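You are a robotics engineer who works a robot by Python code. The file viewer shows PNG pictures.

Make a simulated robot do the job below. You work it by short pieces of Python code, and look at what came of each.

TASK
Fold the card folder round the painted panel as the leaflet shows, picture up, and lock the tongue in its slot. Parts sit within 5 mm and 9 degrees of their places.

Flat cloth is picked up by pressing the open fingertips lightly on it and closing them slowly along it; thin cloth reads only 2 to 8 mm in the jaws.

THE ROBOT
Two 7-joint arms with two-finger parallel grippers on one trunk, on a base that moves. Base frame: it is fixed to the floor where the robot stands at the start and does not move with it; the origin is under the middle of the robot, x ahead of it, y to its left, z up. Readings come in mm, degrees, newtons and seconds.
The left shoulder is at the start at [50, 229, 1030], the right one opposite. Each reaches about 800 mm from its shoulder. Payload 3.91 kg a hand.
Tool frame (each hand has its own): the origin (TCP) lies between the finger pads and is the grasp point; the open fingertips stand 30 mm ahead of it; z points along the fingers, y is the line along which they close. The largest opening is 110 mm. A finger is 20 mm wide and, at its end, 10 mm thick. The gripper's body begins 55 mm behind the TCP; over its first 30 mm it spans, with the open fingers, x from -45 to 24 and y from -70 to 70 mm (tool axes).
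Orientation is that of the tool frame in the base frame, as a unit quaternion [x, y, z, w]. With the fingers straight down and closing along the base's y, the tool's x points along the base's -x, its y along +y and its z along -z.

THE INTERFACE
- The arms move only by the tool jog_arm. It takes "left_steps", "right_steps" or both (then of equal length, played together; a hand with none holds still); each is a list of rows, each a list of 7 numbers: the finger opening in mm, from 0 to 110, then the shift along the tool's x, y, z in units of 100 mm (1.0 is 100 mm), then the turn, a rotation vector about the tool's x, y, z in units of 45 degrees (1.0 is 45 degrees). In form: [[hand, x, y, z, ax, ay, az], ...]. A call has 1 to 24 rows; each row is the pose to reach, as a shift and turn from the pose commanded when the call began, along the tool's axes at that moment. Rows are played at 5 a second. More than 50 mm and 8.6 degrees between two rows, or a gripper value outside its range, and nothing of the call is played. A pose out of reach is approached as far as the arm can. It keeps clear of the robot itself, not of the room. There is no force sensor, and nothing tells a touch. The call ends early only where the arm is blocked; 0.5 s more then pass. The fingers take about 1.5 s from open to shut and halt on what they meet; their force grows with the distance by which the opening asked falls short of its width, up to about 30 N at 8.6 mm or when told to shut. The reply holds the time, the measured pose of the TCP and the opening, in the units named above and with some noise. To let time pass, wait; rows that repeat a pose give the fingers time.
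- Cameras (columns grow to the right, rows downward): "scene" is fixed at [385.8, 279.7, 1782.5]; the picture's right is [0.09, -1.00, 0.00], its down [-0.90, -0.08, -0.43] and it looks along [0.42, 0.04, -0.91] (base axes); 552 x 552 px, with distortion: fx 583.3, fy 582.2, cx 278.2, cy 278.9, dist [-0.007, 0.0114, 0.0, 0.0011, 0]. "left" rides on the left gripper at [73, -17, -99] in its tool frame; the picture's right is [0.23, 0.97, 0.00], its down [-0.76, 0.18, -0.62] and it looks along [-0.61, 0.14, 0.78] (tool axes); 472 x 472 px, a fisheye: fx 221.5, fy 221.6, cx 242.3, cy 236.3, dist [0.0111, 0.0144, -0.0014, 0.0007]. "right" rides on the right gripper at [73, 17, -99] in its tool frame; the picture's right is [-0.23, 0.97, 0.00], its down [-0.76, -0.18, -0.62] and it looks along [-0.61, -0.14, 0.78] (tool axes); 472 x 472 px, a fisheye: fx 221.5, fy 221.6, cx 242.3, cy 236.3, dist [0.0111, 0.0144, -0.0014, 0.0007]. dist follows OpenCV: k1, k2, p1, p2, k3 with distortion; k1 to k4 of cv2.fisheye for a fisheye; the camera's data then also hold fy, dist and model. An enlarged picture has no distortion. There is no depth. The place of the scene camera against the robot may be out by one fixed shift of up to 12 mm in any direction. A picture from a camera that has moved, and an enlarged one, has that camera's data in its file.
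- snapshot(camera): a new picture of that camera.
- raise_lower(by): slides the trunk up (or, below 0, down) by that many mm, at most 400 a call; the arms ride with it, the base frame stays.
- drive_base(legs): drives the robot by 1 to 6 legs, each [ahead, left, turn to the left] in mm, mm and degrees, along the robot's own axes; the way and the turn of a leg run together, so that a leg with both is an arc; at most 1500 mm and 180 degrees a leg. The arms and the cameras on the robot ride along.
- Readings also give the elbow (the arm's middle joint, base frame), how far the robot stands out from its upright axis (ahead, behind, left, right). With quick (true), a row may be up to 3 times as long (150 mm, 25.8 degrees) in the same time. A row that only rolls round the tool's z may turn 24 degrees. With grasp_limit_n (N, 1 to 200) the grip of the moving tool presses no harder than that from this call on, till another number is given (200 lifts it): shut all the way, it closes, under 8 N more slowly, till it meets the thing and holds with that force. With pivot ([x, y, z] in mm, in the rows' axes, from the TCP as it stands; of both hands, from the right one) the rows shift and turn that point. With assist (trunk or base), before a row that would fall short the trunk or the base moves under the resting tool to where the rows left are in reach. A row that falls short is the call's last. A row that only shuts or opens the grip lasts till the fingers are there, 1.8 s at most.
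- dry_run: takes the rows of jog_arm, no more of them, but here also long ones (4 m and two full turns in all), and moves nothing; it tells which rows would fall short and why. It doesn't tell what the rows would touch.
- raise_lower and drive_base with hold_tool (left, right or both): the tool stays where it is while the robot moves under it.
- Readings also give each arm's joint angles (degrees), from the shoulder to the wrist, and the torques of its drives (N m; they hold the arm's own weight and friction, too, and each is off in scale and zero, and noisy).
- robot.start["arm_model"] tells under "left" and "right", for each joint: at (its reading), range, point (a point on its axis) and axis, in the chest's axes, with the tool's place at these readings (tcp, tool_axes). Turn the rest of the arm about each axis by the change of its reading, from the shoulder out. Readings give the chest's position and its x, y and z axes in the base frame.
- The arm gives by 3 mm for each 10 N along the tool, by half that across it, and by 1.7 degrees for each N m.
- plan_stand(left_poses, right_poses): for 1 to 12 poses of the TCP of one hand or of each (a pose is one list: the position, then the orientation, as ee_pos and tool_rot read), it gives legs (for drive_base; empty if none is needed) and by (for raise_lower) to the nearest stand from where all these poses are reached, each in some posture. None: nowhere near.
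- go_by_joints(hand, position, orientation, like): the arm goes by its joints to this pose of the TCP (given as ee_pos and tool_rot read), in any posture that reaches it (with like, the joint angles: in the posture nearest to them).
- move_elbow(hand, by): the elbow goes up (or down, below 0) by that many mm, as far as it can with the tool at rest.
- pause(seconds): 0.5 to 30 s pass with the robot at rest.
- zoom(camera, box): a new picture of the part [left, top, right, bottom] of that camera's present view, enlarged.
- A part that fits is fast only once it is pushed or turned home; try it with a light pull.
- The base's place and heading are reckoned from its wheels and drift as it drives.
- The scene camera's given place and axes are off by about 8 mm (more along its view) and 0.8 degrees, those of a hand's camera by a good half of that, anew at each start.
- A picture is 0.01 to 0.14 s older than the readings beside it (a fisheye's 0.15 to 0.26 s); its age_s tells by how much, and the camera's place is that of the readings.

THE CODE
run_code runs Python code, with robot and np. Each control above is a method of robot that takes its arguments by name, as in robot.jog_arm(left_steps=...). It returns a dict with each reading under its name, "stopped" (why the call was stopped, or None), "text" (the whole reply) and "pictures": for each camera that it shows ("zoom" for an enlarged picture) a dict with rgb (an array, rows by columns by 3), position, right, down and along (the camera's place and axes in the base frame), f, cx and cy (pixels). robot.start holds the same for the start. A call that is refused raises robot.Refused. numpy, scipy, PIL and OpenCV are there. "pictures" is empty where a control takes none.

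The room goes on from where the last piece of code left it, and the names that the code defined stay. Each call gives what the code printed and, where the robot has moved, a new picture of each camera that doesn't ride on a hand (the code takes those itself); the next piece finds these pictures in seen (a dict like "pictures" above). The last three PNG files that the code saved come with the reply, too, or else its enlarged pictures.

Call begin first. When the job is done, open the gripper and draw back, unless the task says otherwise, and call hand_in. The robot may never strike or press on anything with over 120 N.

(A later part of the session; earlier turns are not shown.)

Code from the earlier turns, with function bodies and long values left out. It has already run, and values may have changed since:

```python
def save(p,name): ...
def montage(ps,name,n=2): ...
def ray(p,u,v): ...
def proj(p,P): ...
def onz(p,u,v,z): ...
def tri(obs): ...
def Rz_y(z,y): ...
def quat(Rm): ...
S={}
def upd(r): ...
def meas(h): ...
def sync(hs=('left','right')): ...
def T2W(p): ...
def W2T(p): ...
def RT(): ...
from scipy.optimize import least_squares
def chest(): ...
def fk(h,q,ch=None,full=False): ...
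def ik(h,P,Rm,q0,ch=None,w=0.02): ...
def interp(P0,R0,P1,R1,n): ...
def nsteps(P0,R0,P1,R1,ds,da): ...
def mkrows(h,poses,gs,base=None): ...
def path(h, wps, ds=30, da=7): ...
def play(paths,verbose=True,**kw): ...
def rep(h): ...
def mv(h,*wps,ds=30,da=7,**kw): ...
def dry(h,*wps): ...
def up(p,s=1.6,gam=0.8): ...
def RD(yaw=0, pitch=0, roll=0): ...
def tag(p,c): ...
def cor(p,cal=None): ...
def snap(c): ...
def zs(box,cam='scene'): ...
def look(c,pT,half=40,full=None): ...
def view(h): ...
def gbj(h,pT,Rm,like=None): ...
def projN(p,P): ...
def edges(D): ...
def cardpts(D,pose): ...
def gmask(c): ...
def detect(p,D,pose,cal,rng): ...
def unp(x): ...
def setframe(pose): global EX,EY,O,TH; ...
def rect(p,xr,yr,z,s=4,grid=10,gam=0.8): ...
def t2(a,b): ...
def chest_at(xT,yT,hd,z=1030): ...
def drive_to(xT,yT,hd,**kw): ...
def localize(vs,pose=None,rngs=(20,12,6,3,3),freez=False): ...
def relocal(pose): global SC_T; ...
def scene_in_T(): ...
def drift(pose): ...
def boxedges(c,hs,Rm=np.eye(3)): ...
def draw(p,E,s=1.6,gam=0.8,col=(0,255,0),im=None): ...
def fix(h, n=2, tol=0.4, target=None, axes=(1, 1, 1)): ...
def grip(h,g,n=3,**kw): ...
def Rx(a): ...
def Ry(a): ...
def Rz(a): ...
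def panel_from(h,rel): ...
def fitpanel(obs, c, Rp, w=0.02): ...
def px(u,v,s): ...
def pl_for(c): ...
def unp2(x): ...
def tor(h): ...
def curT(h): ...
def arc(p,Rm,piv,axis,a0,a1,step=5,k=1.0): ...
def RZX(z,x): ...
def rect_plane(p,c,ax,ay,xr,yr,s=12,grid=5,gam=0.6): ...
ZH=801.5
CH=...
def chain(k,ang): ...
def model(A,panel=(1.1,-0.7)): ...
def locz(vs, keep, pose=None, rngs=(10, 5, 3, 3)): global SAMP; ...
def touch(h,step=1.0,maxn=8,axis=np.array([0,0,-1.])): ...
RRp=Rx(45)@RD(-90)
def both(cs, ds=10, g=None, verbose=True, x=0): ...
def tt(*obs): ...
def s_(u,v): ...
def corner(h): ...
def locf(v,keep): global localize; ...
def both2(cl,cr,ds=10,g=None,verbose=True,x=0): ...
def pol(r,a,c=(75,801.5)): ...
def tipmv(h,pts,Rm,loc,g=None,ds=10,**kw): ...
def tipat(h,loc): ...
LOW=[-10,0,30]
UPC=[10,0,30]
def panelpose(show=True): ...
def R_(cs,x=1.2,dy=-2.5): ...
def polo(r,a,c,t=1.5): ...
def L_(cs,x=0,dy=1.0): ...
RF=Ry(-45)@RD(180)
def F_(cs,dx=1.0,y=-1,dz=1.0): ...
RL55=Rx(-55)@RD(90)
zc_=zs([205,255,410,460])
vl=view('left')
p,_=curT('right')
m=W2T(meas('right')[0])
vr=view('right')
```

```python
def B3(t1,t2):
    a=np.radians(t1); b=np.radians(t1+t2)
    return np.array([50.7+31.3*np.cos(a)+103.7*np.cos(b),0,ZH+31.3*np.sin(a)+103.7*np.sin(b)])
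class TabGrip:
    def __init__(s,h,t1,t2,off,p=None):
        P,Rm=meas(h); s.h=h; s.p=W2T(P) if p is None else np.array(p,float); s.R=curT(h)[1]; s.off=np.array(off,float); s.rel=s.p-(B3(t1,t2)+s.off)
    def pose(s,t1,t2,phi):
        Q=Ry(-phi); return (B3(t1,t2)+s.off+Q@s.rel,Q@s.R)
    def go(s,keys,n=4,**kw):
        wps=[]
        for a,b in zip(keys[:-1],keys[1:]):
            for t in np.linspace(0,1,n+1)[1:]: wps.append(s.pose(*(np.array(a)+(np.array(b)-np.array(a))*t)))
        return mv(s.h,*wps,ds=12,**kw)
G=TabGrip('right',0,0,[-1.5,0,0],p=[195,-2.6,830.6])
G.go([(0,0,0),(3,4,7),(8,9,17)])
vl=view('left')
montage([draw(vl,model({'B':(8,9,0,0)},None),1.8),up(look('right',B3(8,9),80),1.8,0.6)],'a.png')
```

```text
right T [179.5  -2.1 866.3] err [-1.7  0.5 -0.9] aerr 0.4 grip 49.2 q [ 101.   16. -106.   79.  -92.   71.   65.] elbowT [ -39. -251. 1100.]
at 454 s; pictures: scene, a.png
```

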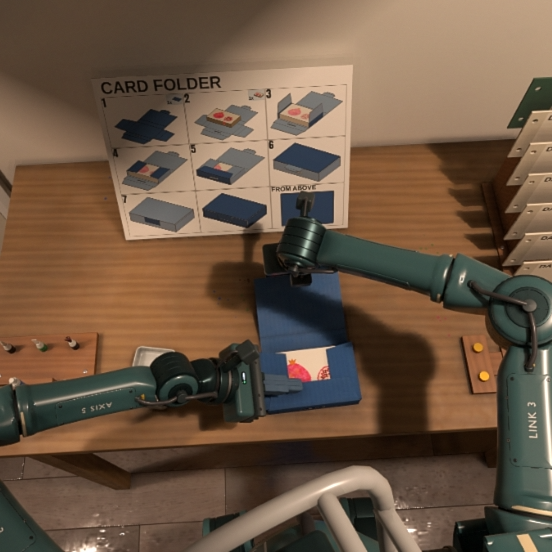

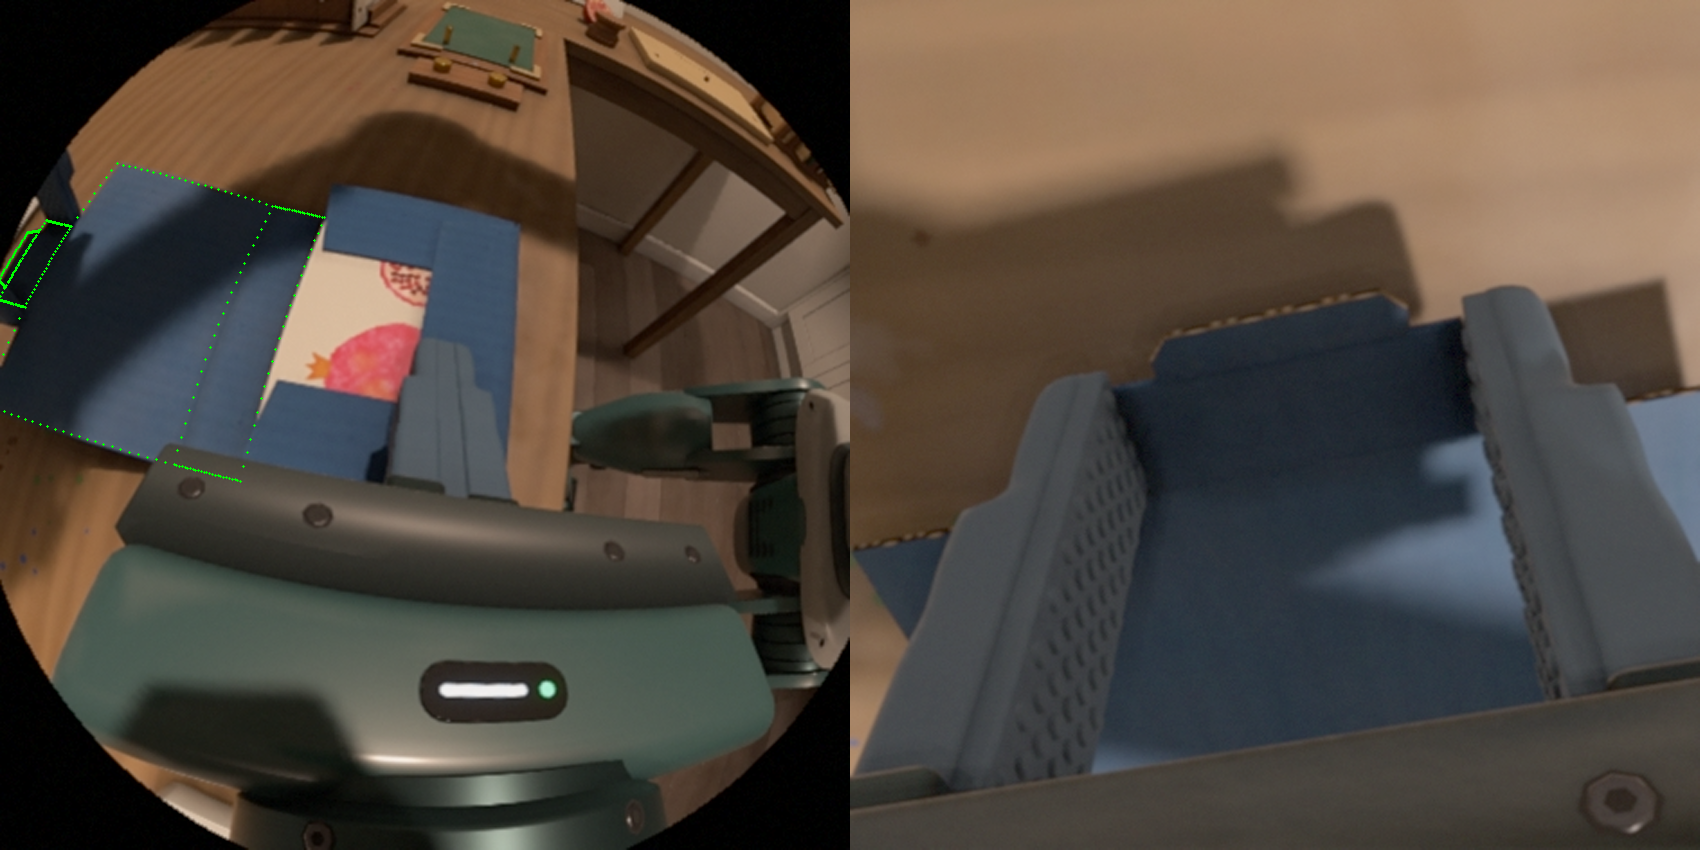

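```python
G.go([(8,9,17),(20,18,32),(36,22,42),(55,24,52)],n=5)
vl=view('left'); rep('left')
montage([draw(vl,model({'B':(55,24,-27,0)},None),1.8),draw(zs([215,255,405,445]),model({'B':(55,24,-27,0)},None),1.6)],'a.png')
```

```text
right T [ 68.6  -1.9 955. ] err [-2.1  0.7 -0.4] aerr 0.3 grip 49.2 q [ 118.   22. -110.  125. -126.   81.  110.] elbowT [ -76. -284. 1172.]
left T [-22.9  45.3 855. ] err [-0.9  1.4  4.9] aerr 0.6 grip 0.1 q [  96.   43. -114.  122.  -66.   18.  -36.] elbowT [ -97.  473. 1063.]
at 458 s; pictures: scene, a.png
```

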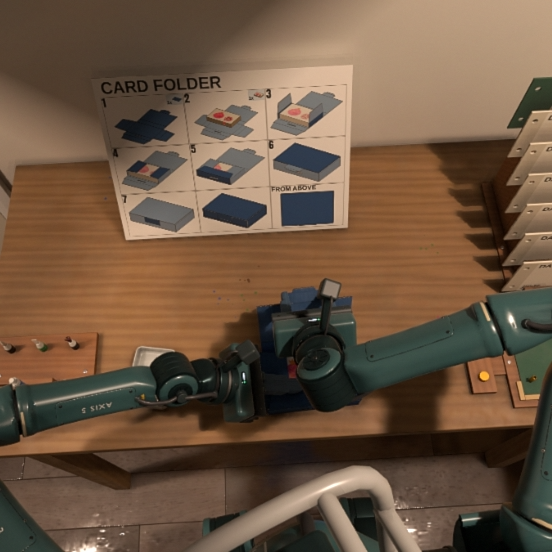

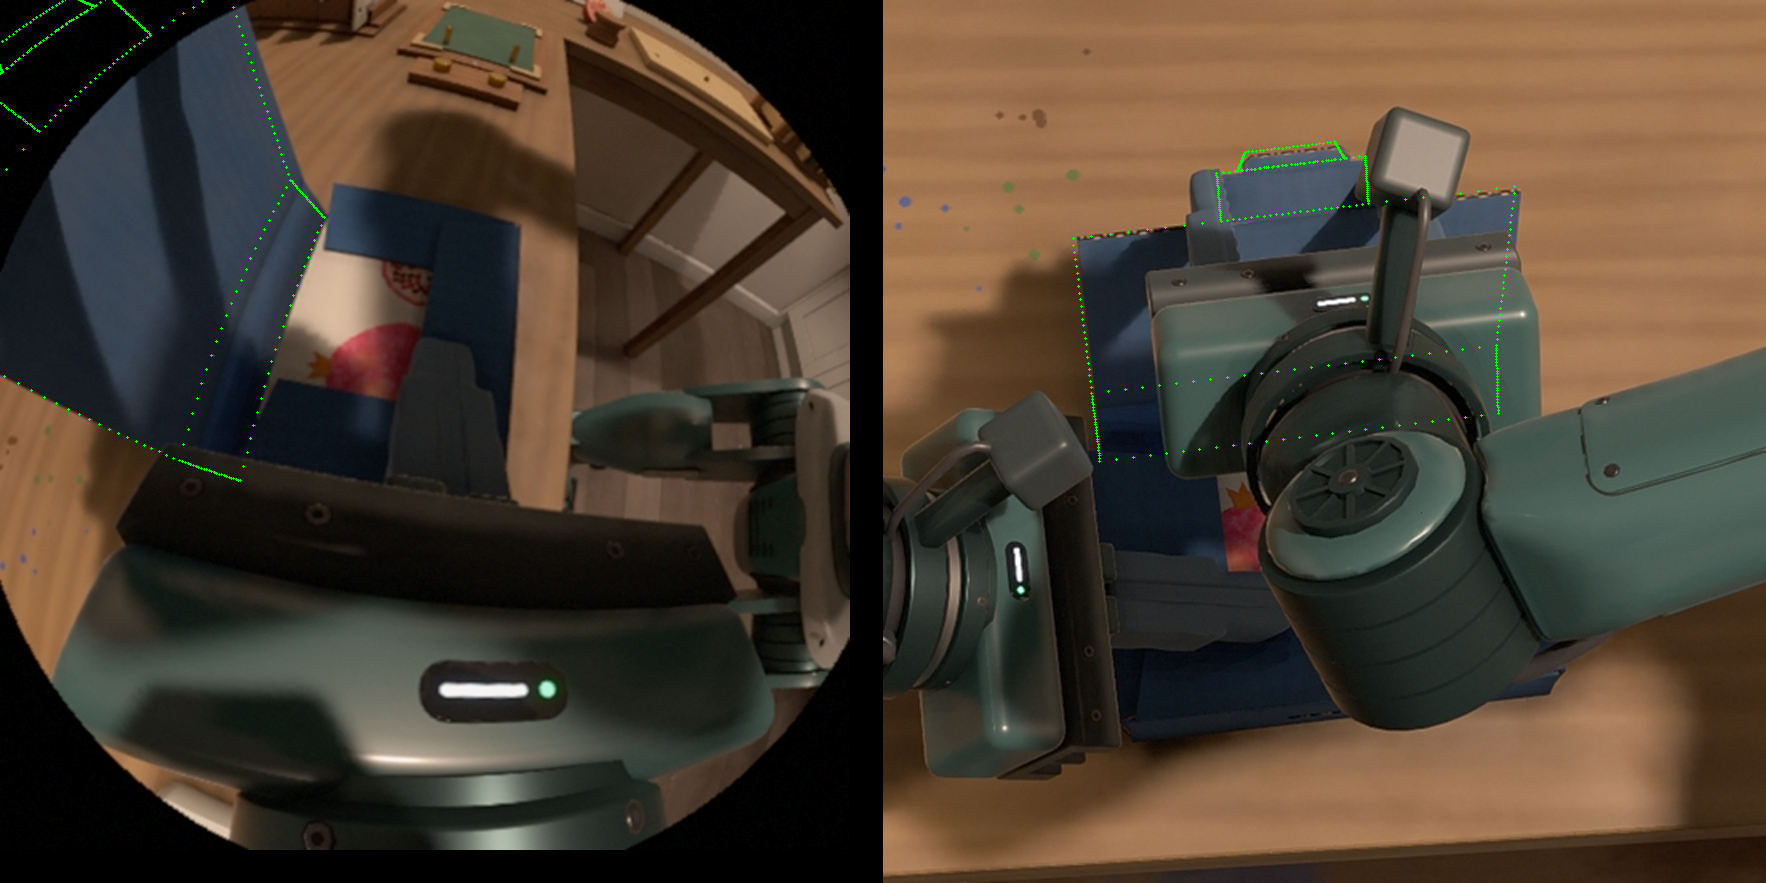

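```python
G.go([(55,24,52),(45,14,45),(35,4,35)],n=4)
grip('right',68,grasp_limit_n=30)
p,Rm=curT('right'); mv('right',(p+[10,0,25],None),([185,-2,960],RD(180)),ds=15)
vl=view('left'); vr=view('right')
E=model({'B':(34,2,0,0)},None)
montage([draw(vl,E,1.8),draw(vr,E,1.8)],'a.png')
```

```text
right T [145.8  -2.  915.2] err [-1.8  0.6  0.5] aerr 0.2 grip 49.2 q [ 112.   21. -111.  102. -109.   68.   87.] elbowT [ -63. -279. 1144.]
right T [145.6  -2.7 915.6] err [-1.9 -0.1  0.9] aerr 0.2 grip 68.3 q [ 112.   21. -111.  102. -109.   68.   87.] elbowT [ -63. -279. 1144.]
right T [182.7  -1.9 960.5] err [-2.3  0.1  0.5] aerr 0.3 grip 68.3 q [ 106.    7. -100.   54.  -72.   93.   46.] elbowT [ -39. -204. 1128.]
at 464 s; pictures: scene, a.png
```

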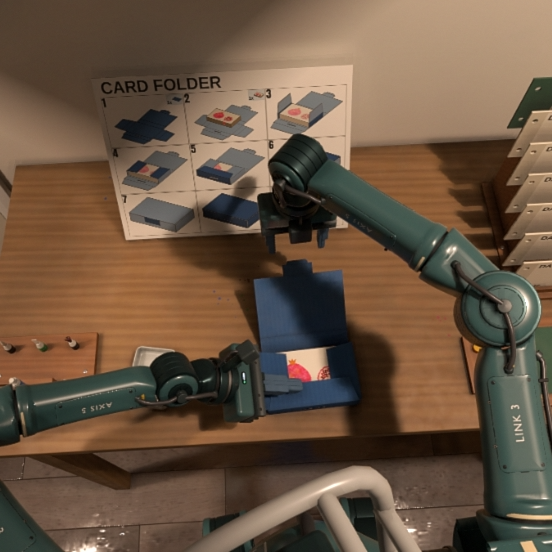

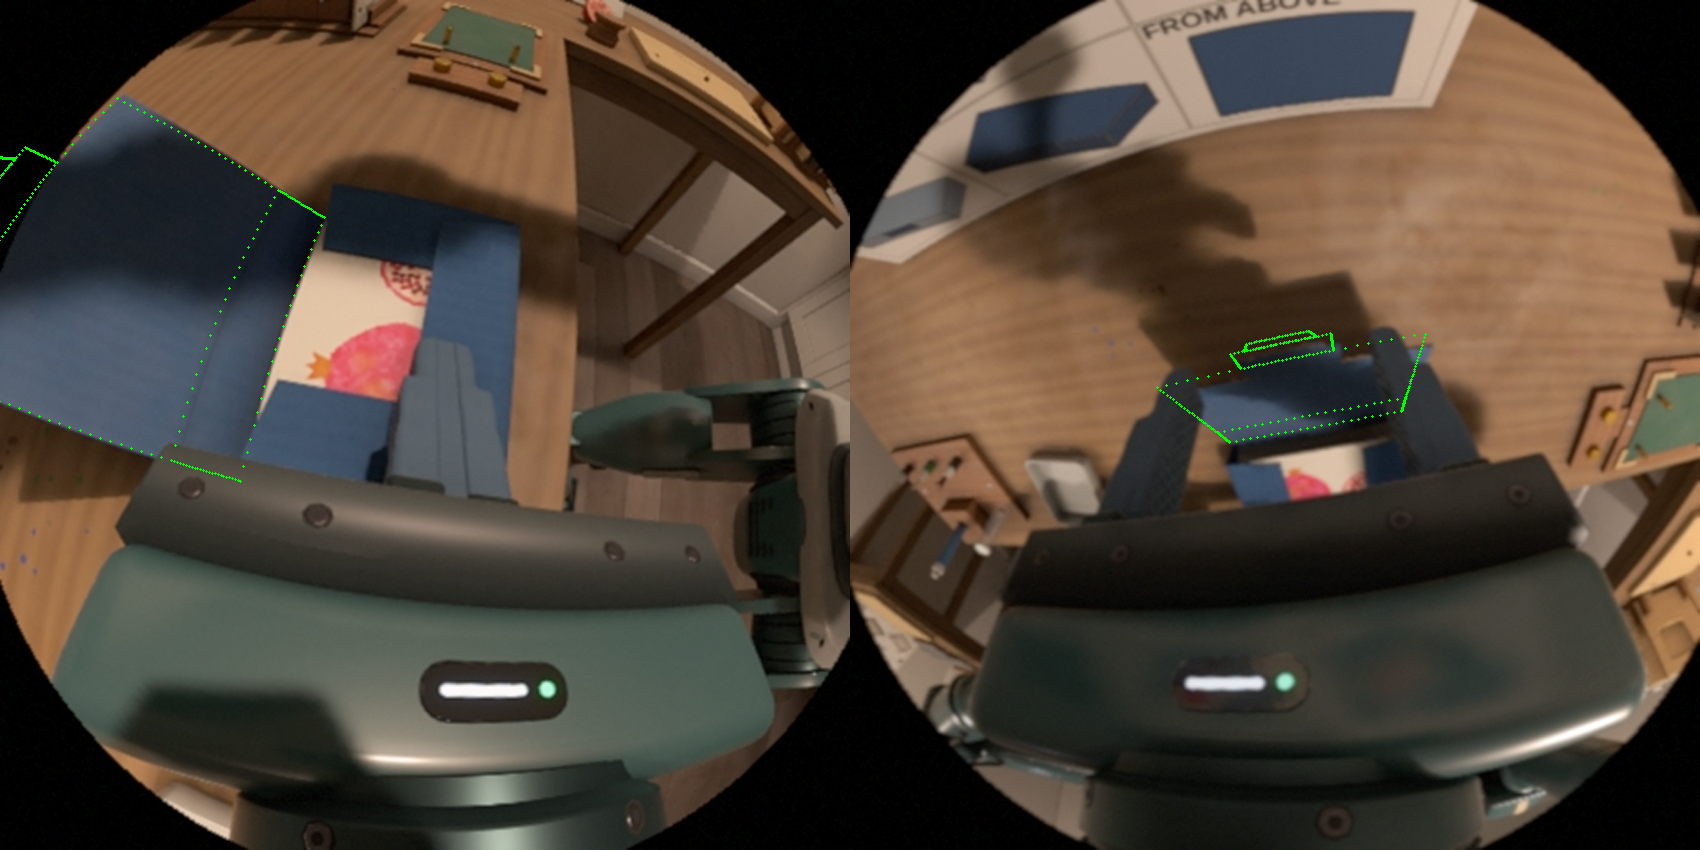

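```python
RV=RD(180)
def lidpt(t1,t2,r,t=1.5):
    a=np.radians(t1); b=np.radians(t1+t2)
    return np.array([50.7+31.3*np.cos(a)+r*np.cos(b)+t*np.sin(b),0,ZH+31.3*np.sin(a)+r*np.sin(b)-t*np.cos(b)])
offR=np.array([-1.0,-2.0,0])
tipmv('right',[np.array([168,0,900])+offR,np.array([168,0,866])+offR],RV,LOW,ds=15)
ks=[(35,6),(37,12),(40,16)]+[(t,17) for t in np.arange(44,74,4)]
pts1=[B3(*k)+[1.5,0,-14]+offR for k in ks]
ks=[(t,17) for t in np.arange(76,93,4)]+[(94,t) for t in (19,23,27,31)]
pts2=[lidpt(*k,90)+offR for k in ks]
tipmv('right',pts1,RV,LOW,ds=10)
tipmv('right',pts2,RV,LOW,ds=10)
vl=view('left'); rep('left')
E=model({'B':(94,31,0,0)},None)
montage([draw(vl,E,1.8),draw(zs([215,255,405,445]),E,1.6)],'a.png')
```

```text
right T [174.6  -1.7 896.5] err [-2.4  0.3  0.5] aerr 0.3 grip 68.3 q [ 101.   10. -102.   61.  -75.   86.   50.] elbowT [ -34. -216. 1100.]
right T [ 70.   -2.4 950.3] err [-2.6 -0.4 -0.7] aerr 0.1 grip 68.3 q [ 110.   20. -100.   91.  -71.   87.   68.] elbowT [ -56. -276. 1148.]
right T [  4.8  -0.4 937.5] err [-2.3  1.6  0.2] aerr 0.2 grip 68.3 q [112.  24. -99. 107. -71.  84.  80.] elbowT [ -65. -292. 1150.]
left T [-22.9  45.3 855. ] err [-0.9  1.4  4.9] aerr 0.6 grip 0.1 q [  96.   43. -114.  122.  -66.   18.  -36.] elbowT [ -96.  474. 1064.]
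at 472 s; pictures: scene, a.png
```

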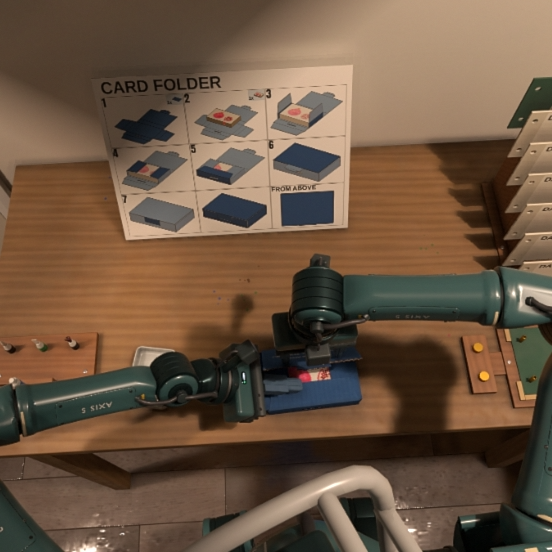

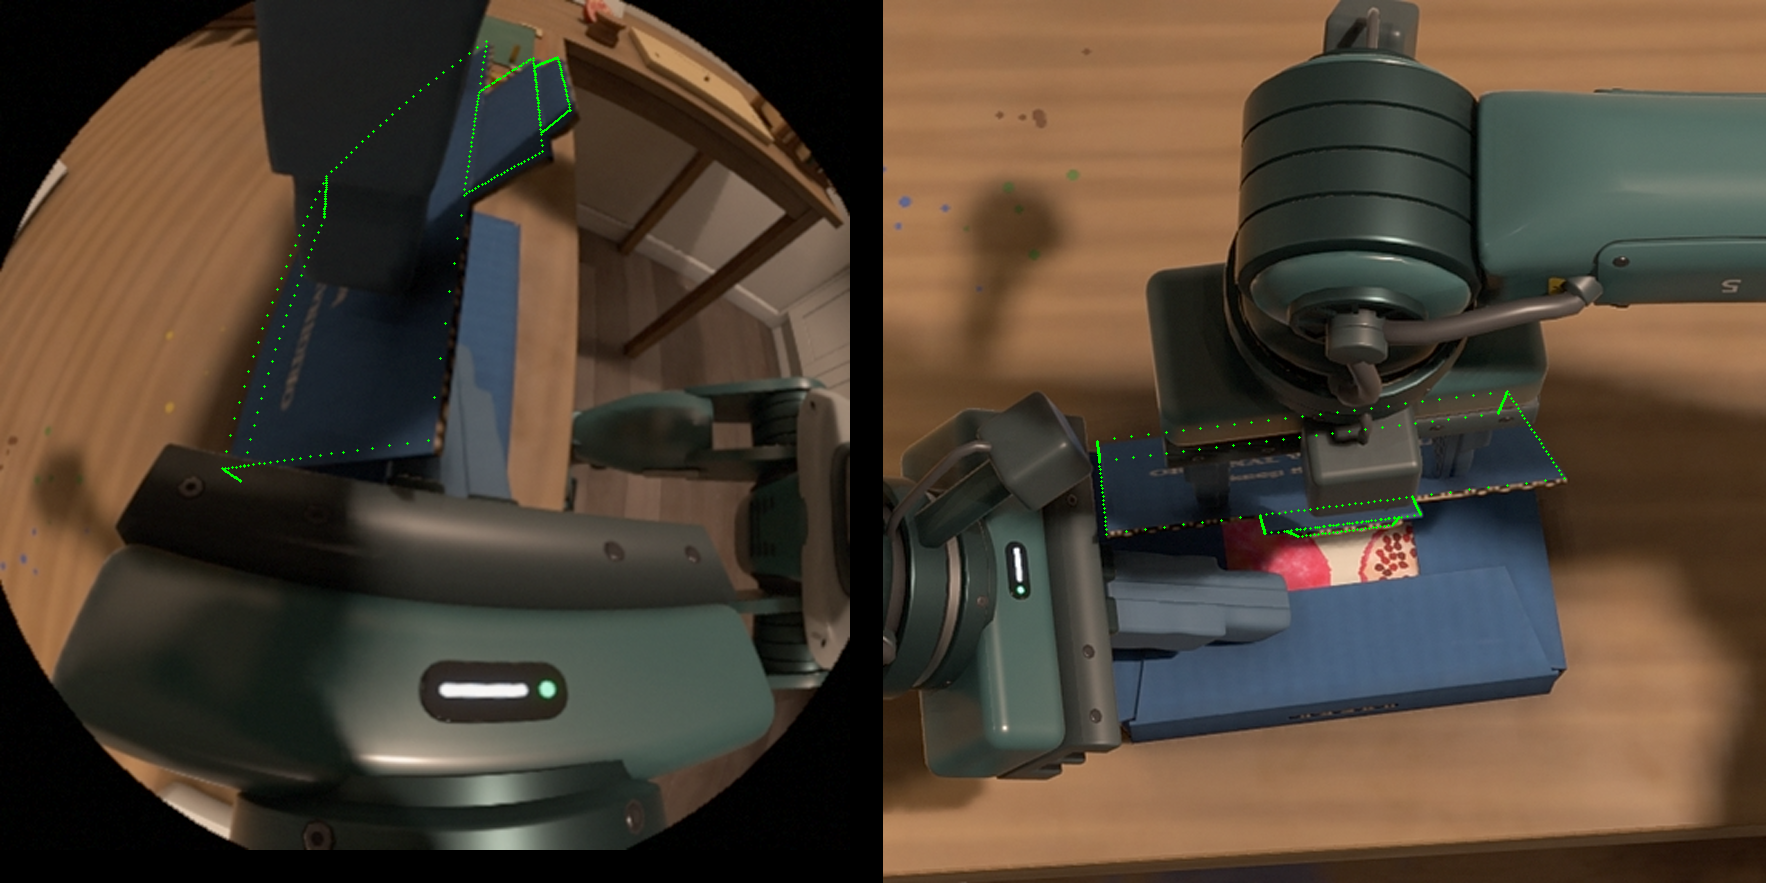

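```python
tipmv('left',[(-24,27,838),(-30,32,848),(-37,42,858)],RL55,LOW,ds=4)
tipmv('left',[(-40,75,865),(-40,125,868)],RL55,LOW,ds=15)
vl=view('left')
E=model({'B':(94,33,0,0),'F':(70,68),'L':(79,85)},None)
montage([draw(vl,E,1.8),draw(zs([215,255,405,445]),E,1.6)],'a.png')
```

```text
left T [-38.9  62.9 884.1] err [-1.9  2.   0.7] aerr 0.2 grip 0.1 q [ 101.   48. -114.  127.  -66.   22.  -34.] elbowT [-115.  494. 1078.]
left T [-41.7 145.3 893.2] err [-1.7  1.5 -0.2] aerr 0.2 grip 0.1 q [  96.   67. -106.  129.  -54.   36.  -52.] elbowT [-196.  551. 1052.]
at 477 s; pictures: scene, a.png
```

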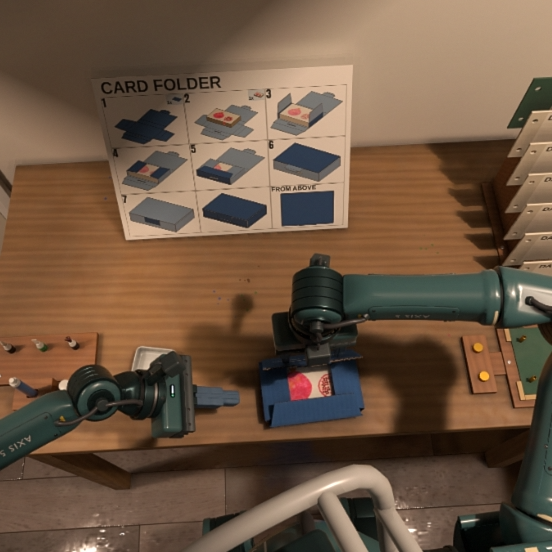

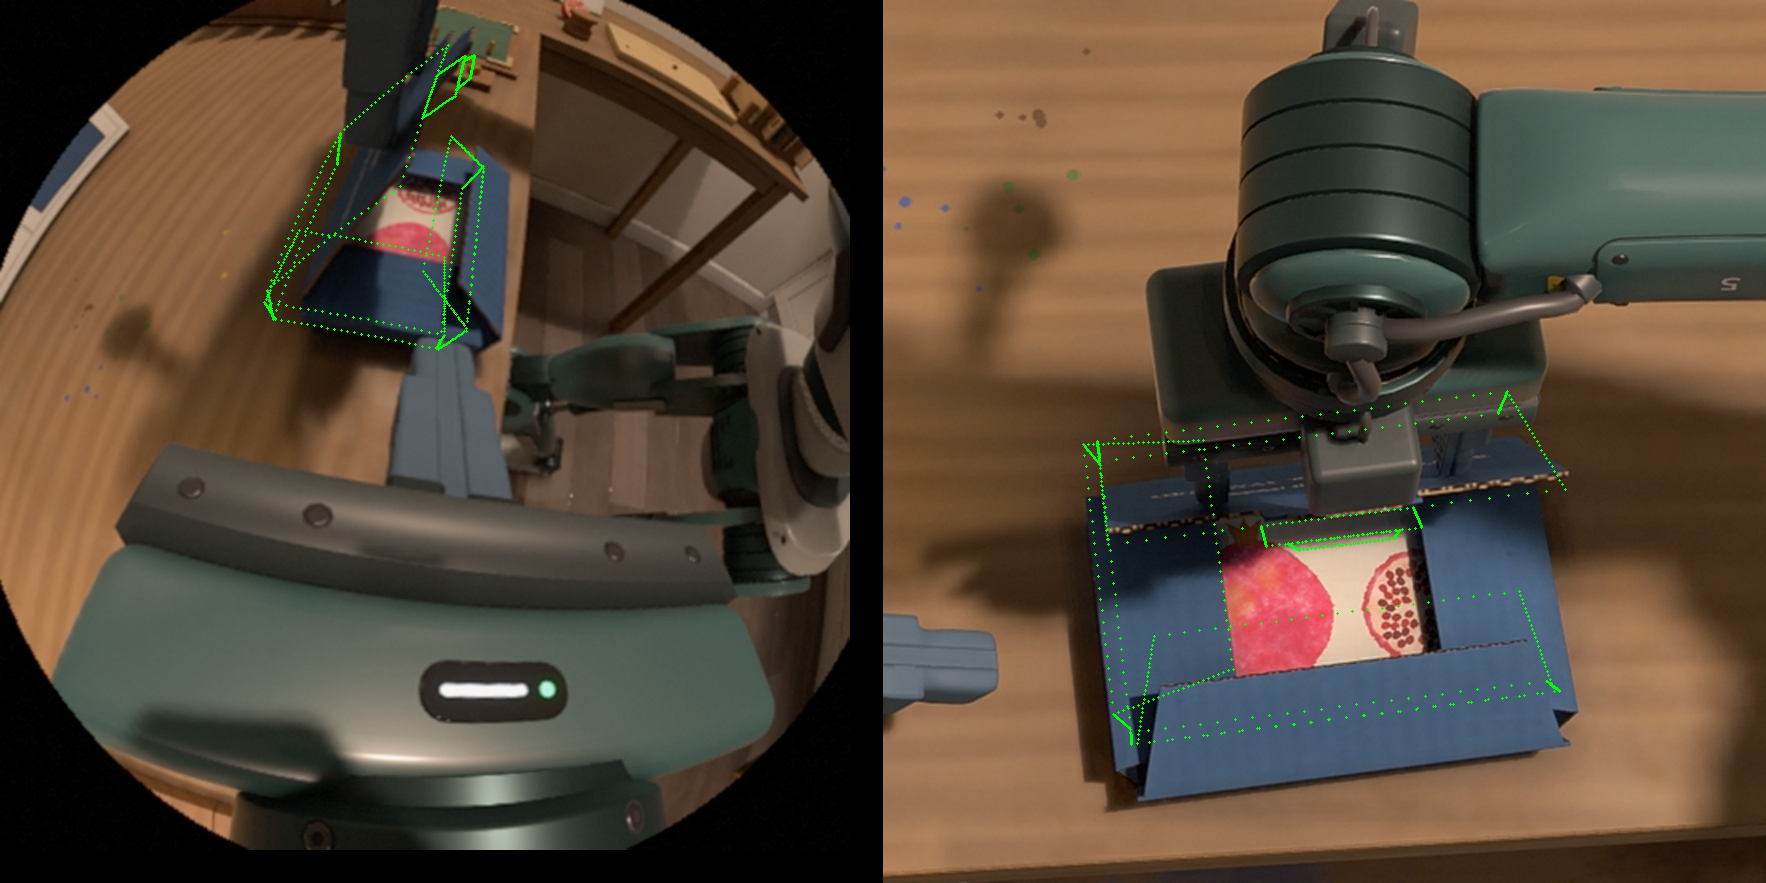

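```python
tipmv('right',[(10,-2,910),(35,-2,912),(65,-2,912),(80,-2,960)],RV,LOW,ds=6)
tipmv('left',[(-40,150,900)],RL55,LOW,ds=15)
mv('right',([60,-170,990],RD(180)))
zz=zs([235,320,395,480]); vl=view('left')
montage([up(vl,1.8),up(zz,1.6)],'a.png')
montage([rect(zz,(-120,70),(-110,110),801,4,10)],'b.png',1)
```

```text
right T [ 89.2  -1.8 990.9] err [-0.8  0.2  0.9] aerr 0.1 grip 68.3 q [113.  18. -98.  84. -68.  92.  64.] elbowT [ -59. -262. 1162.]
left T [-41.  169.7 926.8] err [-1.   0.9  1.4] aerr 0.3 grip 0.1 q [  99.   72. -102.  129.  -49.   44.  -53.] elbowT [-223.  562. 1058.]
right T [  60.3 -169.2  988.5] err [ 0.3  0.8 -1.5] aerr 0.1 grip 68.3 q [ 116.   47. -100.  101.  -71.   96.   53.] elbowT [-131. -397. 1141.]
at 485 s; pictures: scene, a.png, b.png
```

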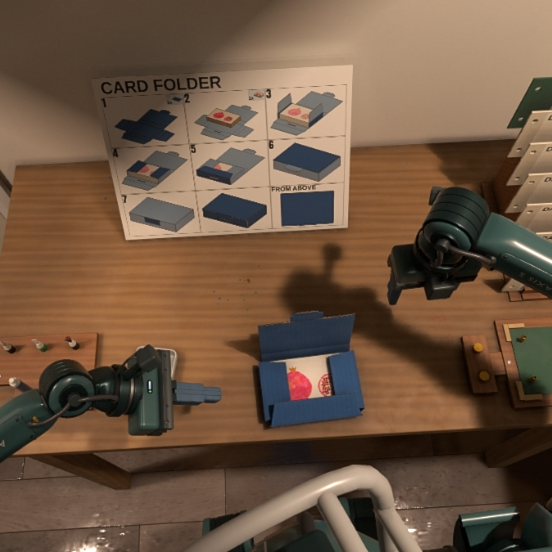

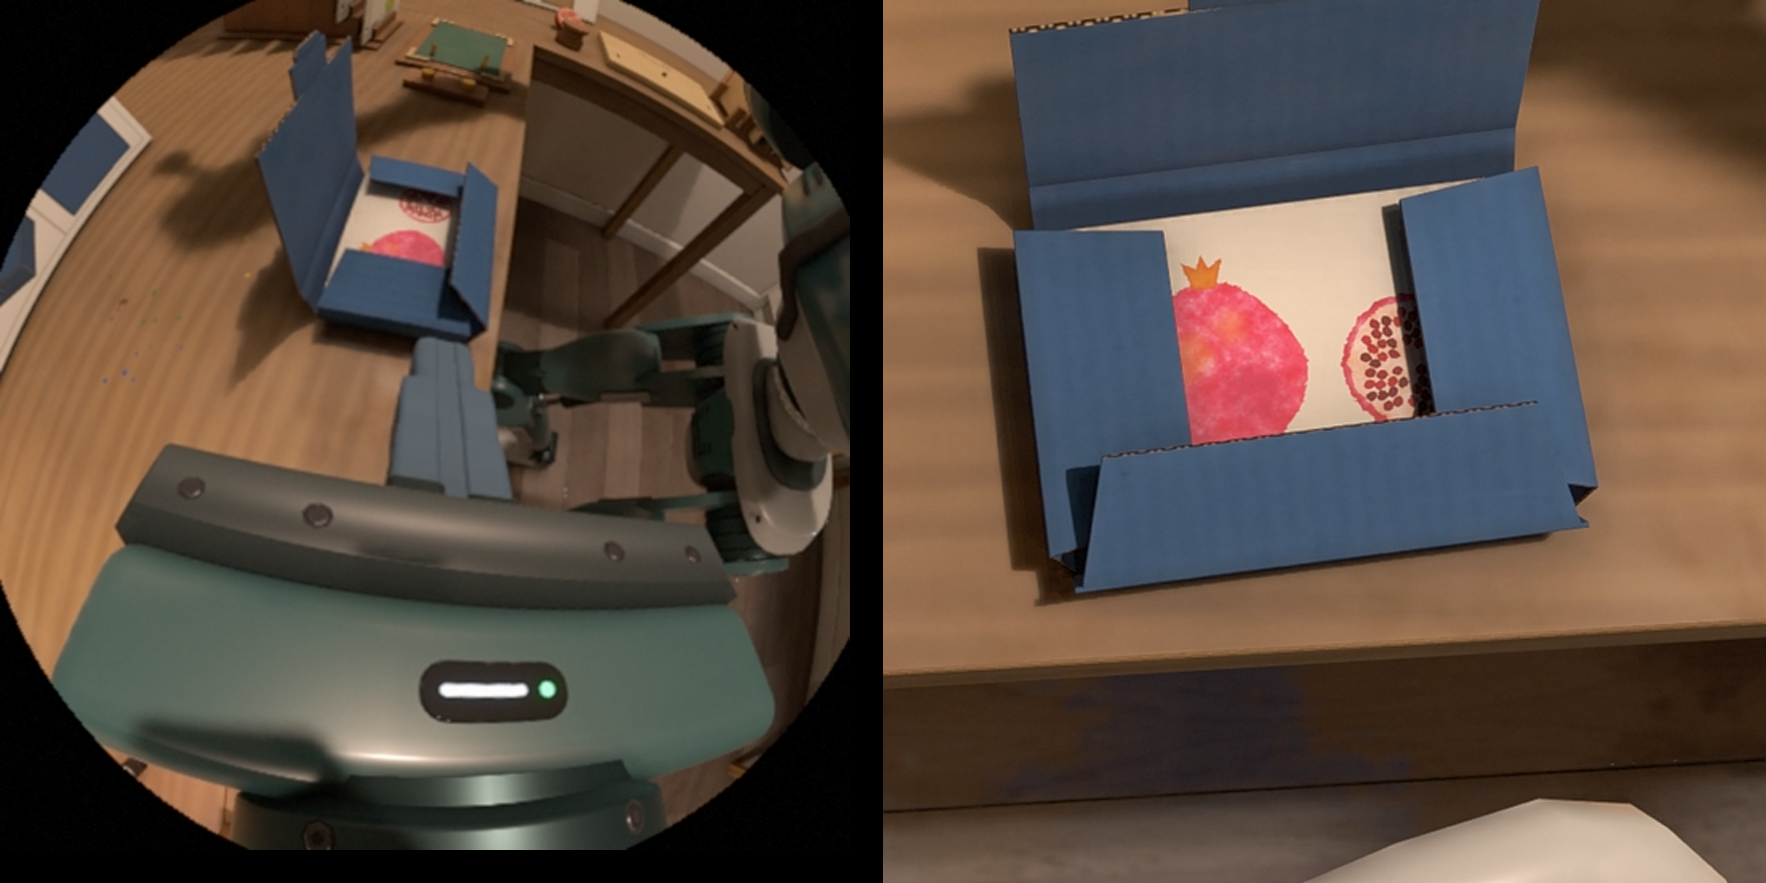

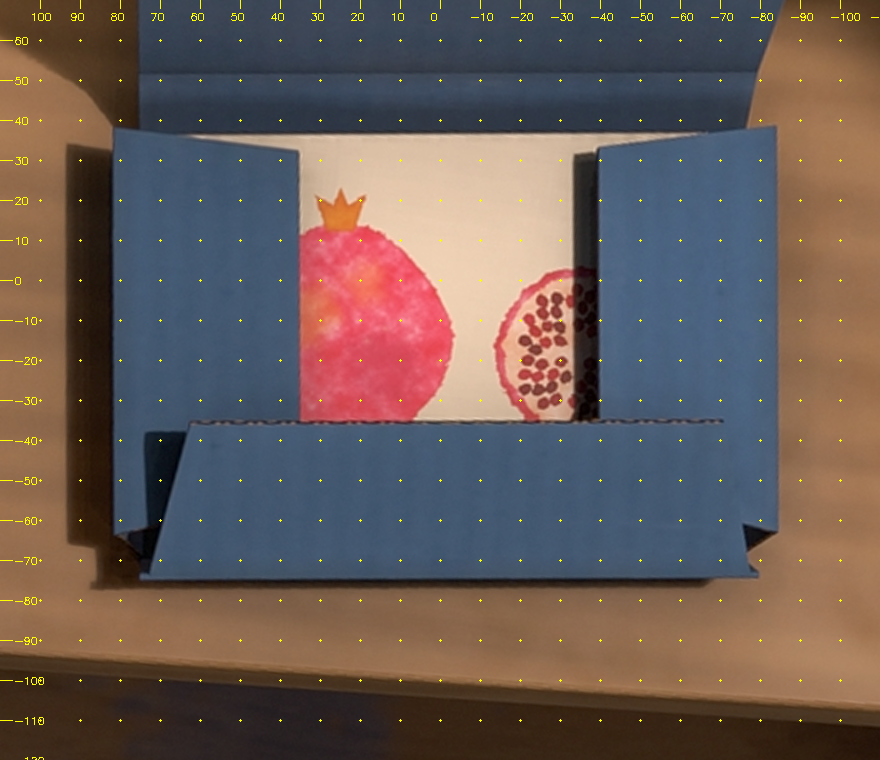

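```python
def mpt(A,name):
    # name: (chain,segment,corner) corner 0,1: w+ root,tip ; 2,3: w- tip,root ; optional outer-surface offset
    k,s,c=name[:3]; ch=chain(k,A[k]); P=ch[s][c]
    if len(name)>3:
        a=np.radians(np.sum((list(A[k])+[0]*4)[:s+1])); d=CH[k][0]; P=P+name[3]*(d*np.sin(a)-np.array([0,0,1.])*np.cos(a))
    return P
def fitpts(obs,A,free=(),pose=(0,0,0),fitpose=True,w=0.05):
    def mk(y):
        B={k:list(v) for k,v in A.items()}
        for (k,i),v in zip(free,y[3:]): B[k][i]=v
        return B
    y0=np.r_[pose,[A[k][i] for k,i in free]].astype(float)
    def f(y):
        B=mk(y); r=[]; ps=y[:3] if fitpose else np.array(pose,float)
        for p,n,u,v in obs:
            P=mpt(B,n) if isinstance(n[0],str) else np.array(n,float)
            P=Rz(ps[2])@P+[ps[0],ps[1],0]; r+=list(projN(cor(p),T2W(P))[0]-[u,v])
        return np.r_[r,w*(y-y0)]
    s=least_squares(f,y0); print('res',s.fun[:2*len(obs)].round(1).tolist()); B=mk(s.x)
    print('pose',s.x[:3].round(2).tolist(),{k:np.round(v,1).tolist() for k,v in B.items()}); return np.r_[s.x[:3],802],B
def q_(u,v,s=1.6,x0=883): return px(u-x0,v,s)
A={'L':[79,85],'R':[79,85],'F':[70,68],'B':[72,10,0,0]}
# for L: w=(-1,0,0) -> corners 0,1 are at -x ; for R: w=(+1,0,0); F: w=(0,-1,0); B: w=(0,1,0)
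obs=[(zz,('L',1,3,1.5),*q_(1014,231)),(zz,('L',1,0,1.5),*q_(1050,558)),(zz,('R',1,0,1.5),*q_(1537,167)),(zz,('R',1,3,1.5),*q_(1597,486)),
     (zz,('L',1,2,1.5),*q_(1163,233)),(zz,('R',1,1,1.5),*q_(1401,200)),(zz,('F',0,2,1.5),*q_(1077,592)),(zz,('F',0,1,1.5),*q_(1589,526)),(zz,('F',1,2,1.5),*q_(1101,459)),(zz,('F',1,1,1.5),*q_(1537,404)),
     (zz,('B',0,1),*q_(1029,187)),(zz,('B',0,2),*q_(1516,128)),(zz,('B',1,1),*q_(1009,34))]
pp,A=fitpts(obs,A,[('L',0),('L',1),('R',0),('R',1),('F',0),('F',1),('B',0),('B',1)],pose=(-19,0,0))
setframe(pp)
print(W2T(onz(cor(zz),*q_(1280,203),823.6)),W2T(S['chest position']))
```

```text
res [-0.1, 0.1, 0.5, -0.5, 0.1, -0.5, 0.0, 0.8, -0.4, 0.1, -0.1, -0.1, -0.8, 0.2, -0.6, 0.4, 0.3, -0.2, 1.3, -0.4, -0.3, 0.3, -0.3, -0.2, 0.3, -0.0]
pose [-19.74, 0.04, 0.15] {'L': [77.5, 96.3], 'R': [80.8, 88.3], 'F': [74.0, 65.5], 'B': [69.1, 14.4, 0.0, 0.0]}
[ 49.5  -0.7 823.6] [-366.8   47.2 1045.7]
at 485 s; pictures: none, as the robot has not moved
```

```python
mv('left',([-40,170,960],Rx(-20)@RD(120),72))
drive_to(-505,0,0)
dry('left',([-130,100,950],Ry(-20)@RD(160)),(np.array([-100,0,850])-RF@UPC,RF),(np.array([-58,0,817])-RF@UPC,RF))
mv('left',([-130,100,950],Ry(-20)@RD(160)),(np.array([-100,0,850])-RF@UPC,RF))
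vl=view('left'); z1=look('left',[-10,0,840],110,vl)
A={'L':[79,87],'R':[79,87],'F':[71,68],'B':[70,13,0,0]}
montage([draw(z1,model(A,None),2)],'a.png',1)
```

```text
left T [-39.8 171.7 960.1] err [0.2 1.7 0.1] aerr 0.3 grip 71.8 q [ 126.   54. -109.  130.  -61.   66.   10.] elbowT [-152.  515. 1154.]
None
robotT [-502.7   -0.  1044.9] -0.25335938537538105
every row is in reach
left T [-127.    -1.1  866. ] err [ 1.3 -1.1  1.9] aerr 0.2 grip 71.8 q [ 122.    0. -121.  129. -121.   76.  136.] elbowT [-180.  209. 1197.]
at 493 s; pictures: scene, a.png
```

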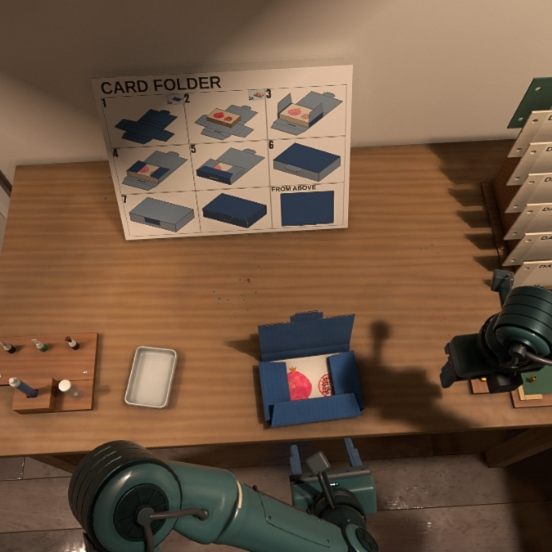

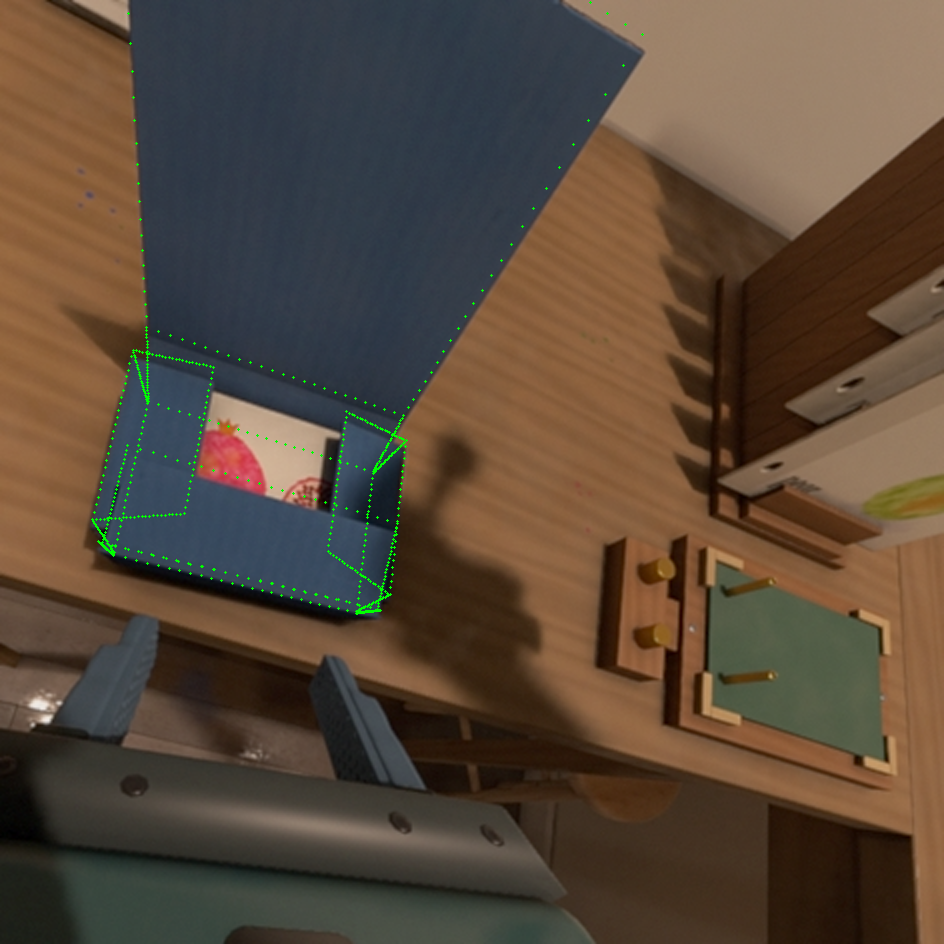

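```python
tipmv('right',[(-20,-140,920),(10,-60,890)],RRp,LOW,g=0,ds=25)
vr=view('right'); z2=look('right',[0,0,830],130,vr)
montage([draw(z2,model(A,None),2)],'a.png',1)
```

```text
right T [ 10.2 -75.  916. ] err [ 0.2 -0.8 -2.3] aerr 0.3 grip 0.0 q [ 88.  40. -86.  88. -59.  61. -50.] elbowT [-207. -414. 1039.]
at 498 s; pictures: scene, a.png
```

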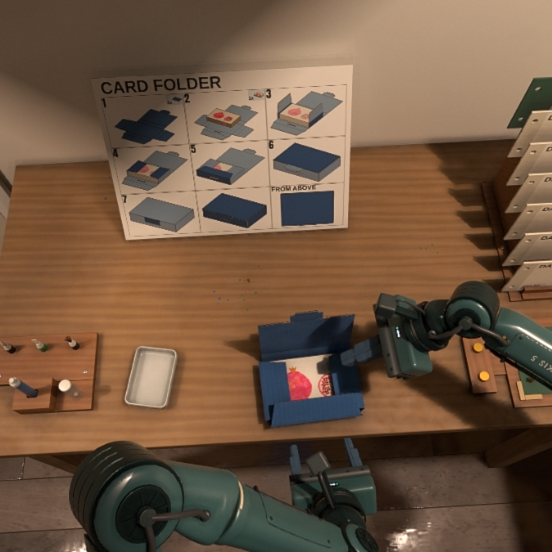

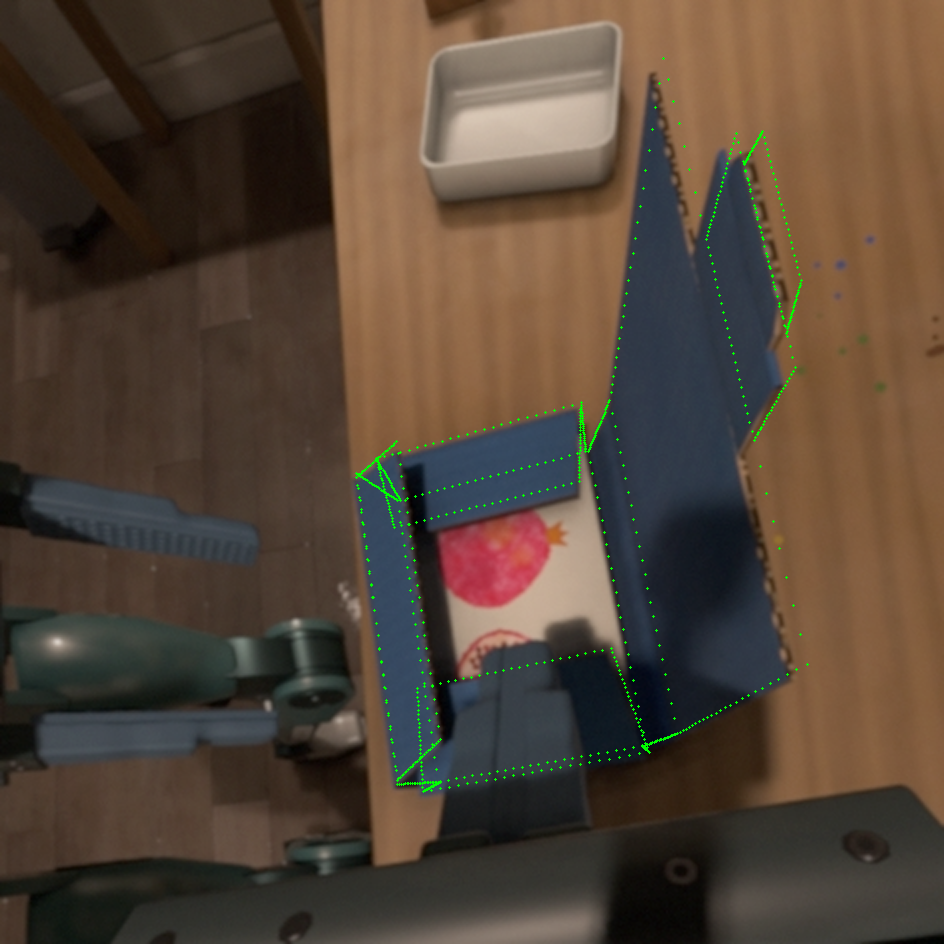

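```python
drift(np.array([-3,-0.7,0,802]))
tipmv('left',[(-70,0,819),(-58,0,816)],RF,UPC,ds=8); print(tipat('left',UPC))
tipmv('right',[(14,-2,860),(14,-2,828)],RRp,LOW,ds=10)
print(touch('right',1.2,8))
def pan_x():
    zz=zs([245,330,385,470]); return zz,rect(zz,(10,70),(-95,95),823.6,6,10)
zz,a=pan_x()
p,_=curT('right'); mv('right',(p+[-5,0,0],None),ds=1); print(tipat('right',LOW))
zz,b=pan_x()
montage([a,b],'a.png',1)
```

```text
left T [-85.7  -0.9 828.9] err [ 0.6 -0.9 -1.2] aerr 0.1 grip 71.8 q [ 117.   -1. -128.  122. -127.   71.  135.] elbowT [-167.  210. 1172.]
[-57.4  -0.9 814.7]
right T [ 14.7 -16.9 856.7] err [ 0.7 -0.7  0.4] aerr 0.3 grip 0.0 q [ 82.  32. -88.  86. -64.  53. -48.] elbowT [-179. -380. 1007.]
[ 14.  -16.1 855.1] [ 15.1 -16.6 854. ] [14.5  1.2  6.1  0.6  0.5 -0.7  0. ]
[ 14.  -16.1 853.9] [ 14.2 -15.7 855.2] [14.7  1.1  6.1  0.7  0.5 -0.6  0. ]
[ 14.  -16.1 852.7] [ 14.2 -16.  852.6] [14.6  1.8  6.3  1.2  0.6 -0.6  0. ]
[ 14.  -16.1 851.5] [ 14.9 -15.8 852. ] [14.6  1.1  6.2  0.7  0.5 -0.6  0. ]
[ 14.  -16.1 850.3] [ 15.5 -15.4 852.3] [13.9  1.2  5.8  0.3  0.3 -0.5  0. ]
True
right T [ 10.1 -15.4 852.3] err [1.1 0.8 2. ] aerr 0.2 grip 0.0 q [ 82.  33. -89.  87. -65.  52. -48.] elbowT [-181. -380. 1007.]
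[ 10.1  -1.2 824. ]
at 507 s; pictures: scene, a.png
```

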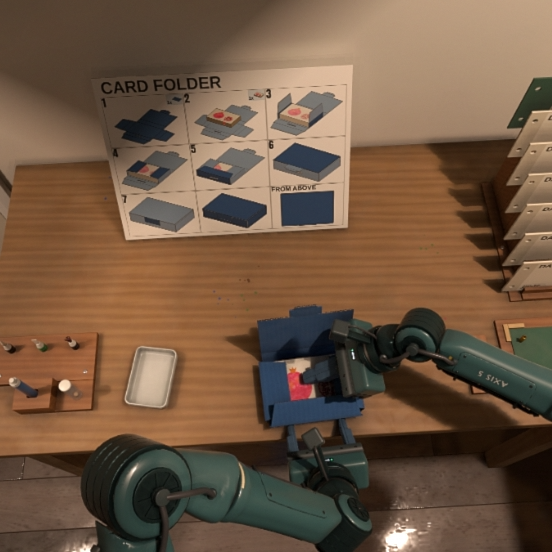

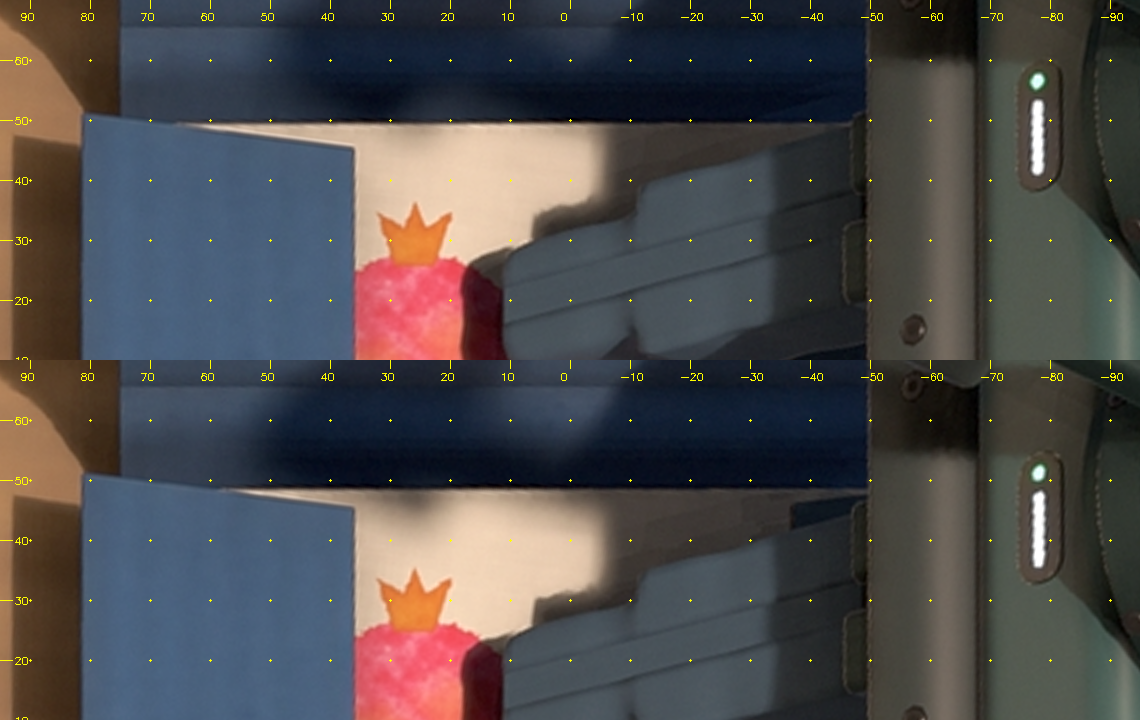

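```python
p,_=curT('right'); mv('right',(p+[0,0,-1.2],None),(p+[-2.5,0,-1.2],None),ds=1); print(tipat('right',LOW),tor('right'))
zz,a=pan_x()
montage([a],'a.png',1)
```

```text
right T [  8.1 -18.  851.8] err [ 1.6 -1.9  2.7] aerr 0.2 grip 0.0 q [ 82.  33. -89.  88. -65.  52. -47.] elbowT [-183. -383. 1008.]
[  8.1  -3.9 823.5] [12.6  1.5  4.   1.7  0.4  0.1  0.1]
at 508 s; pictures: scene, a.png
```

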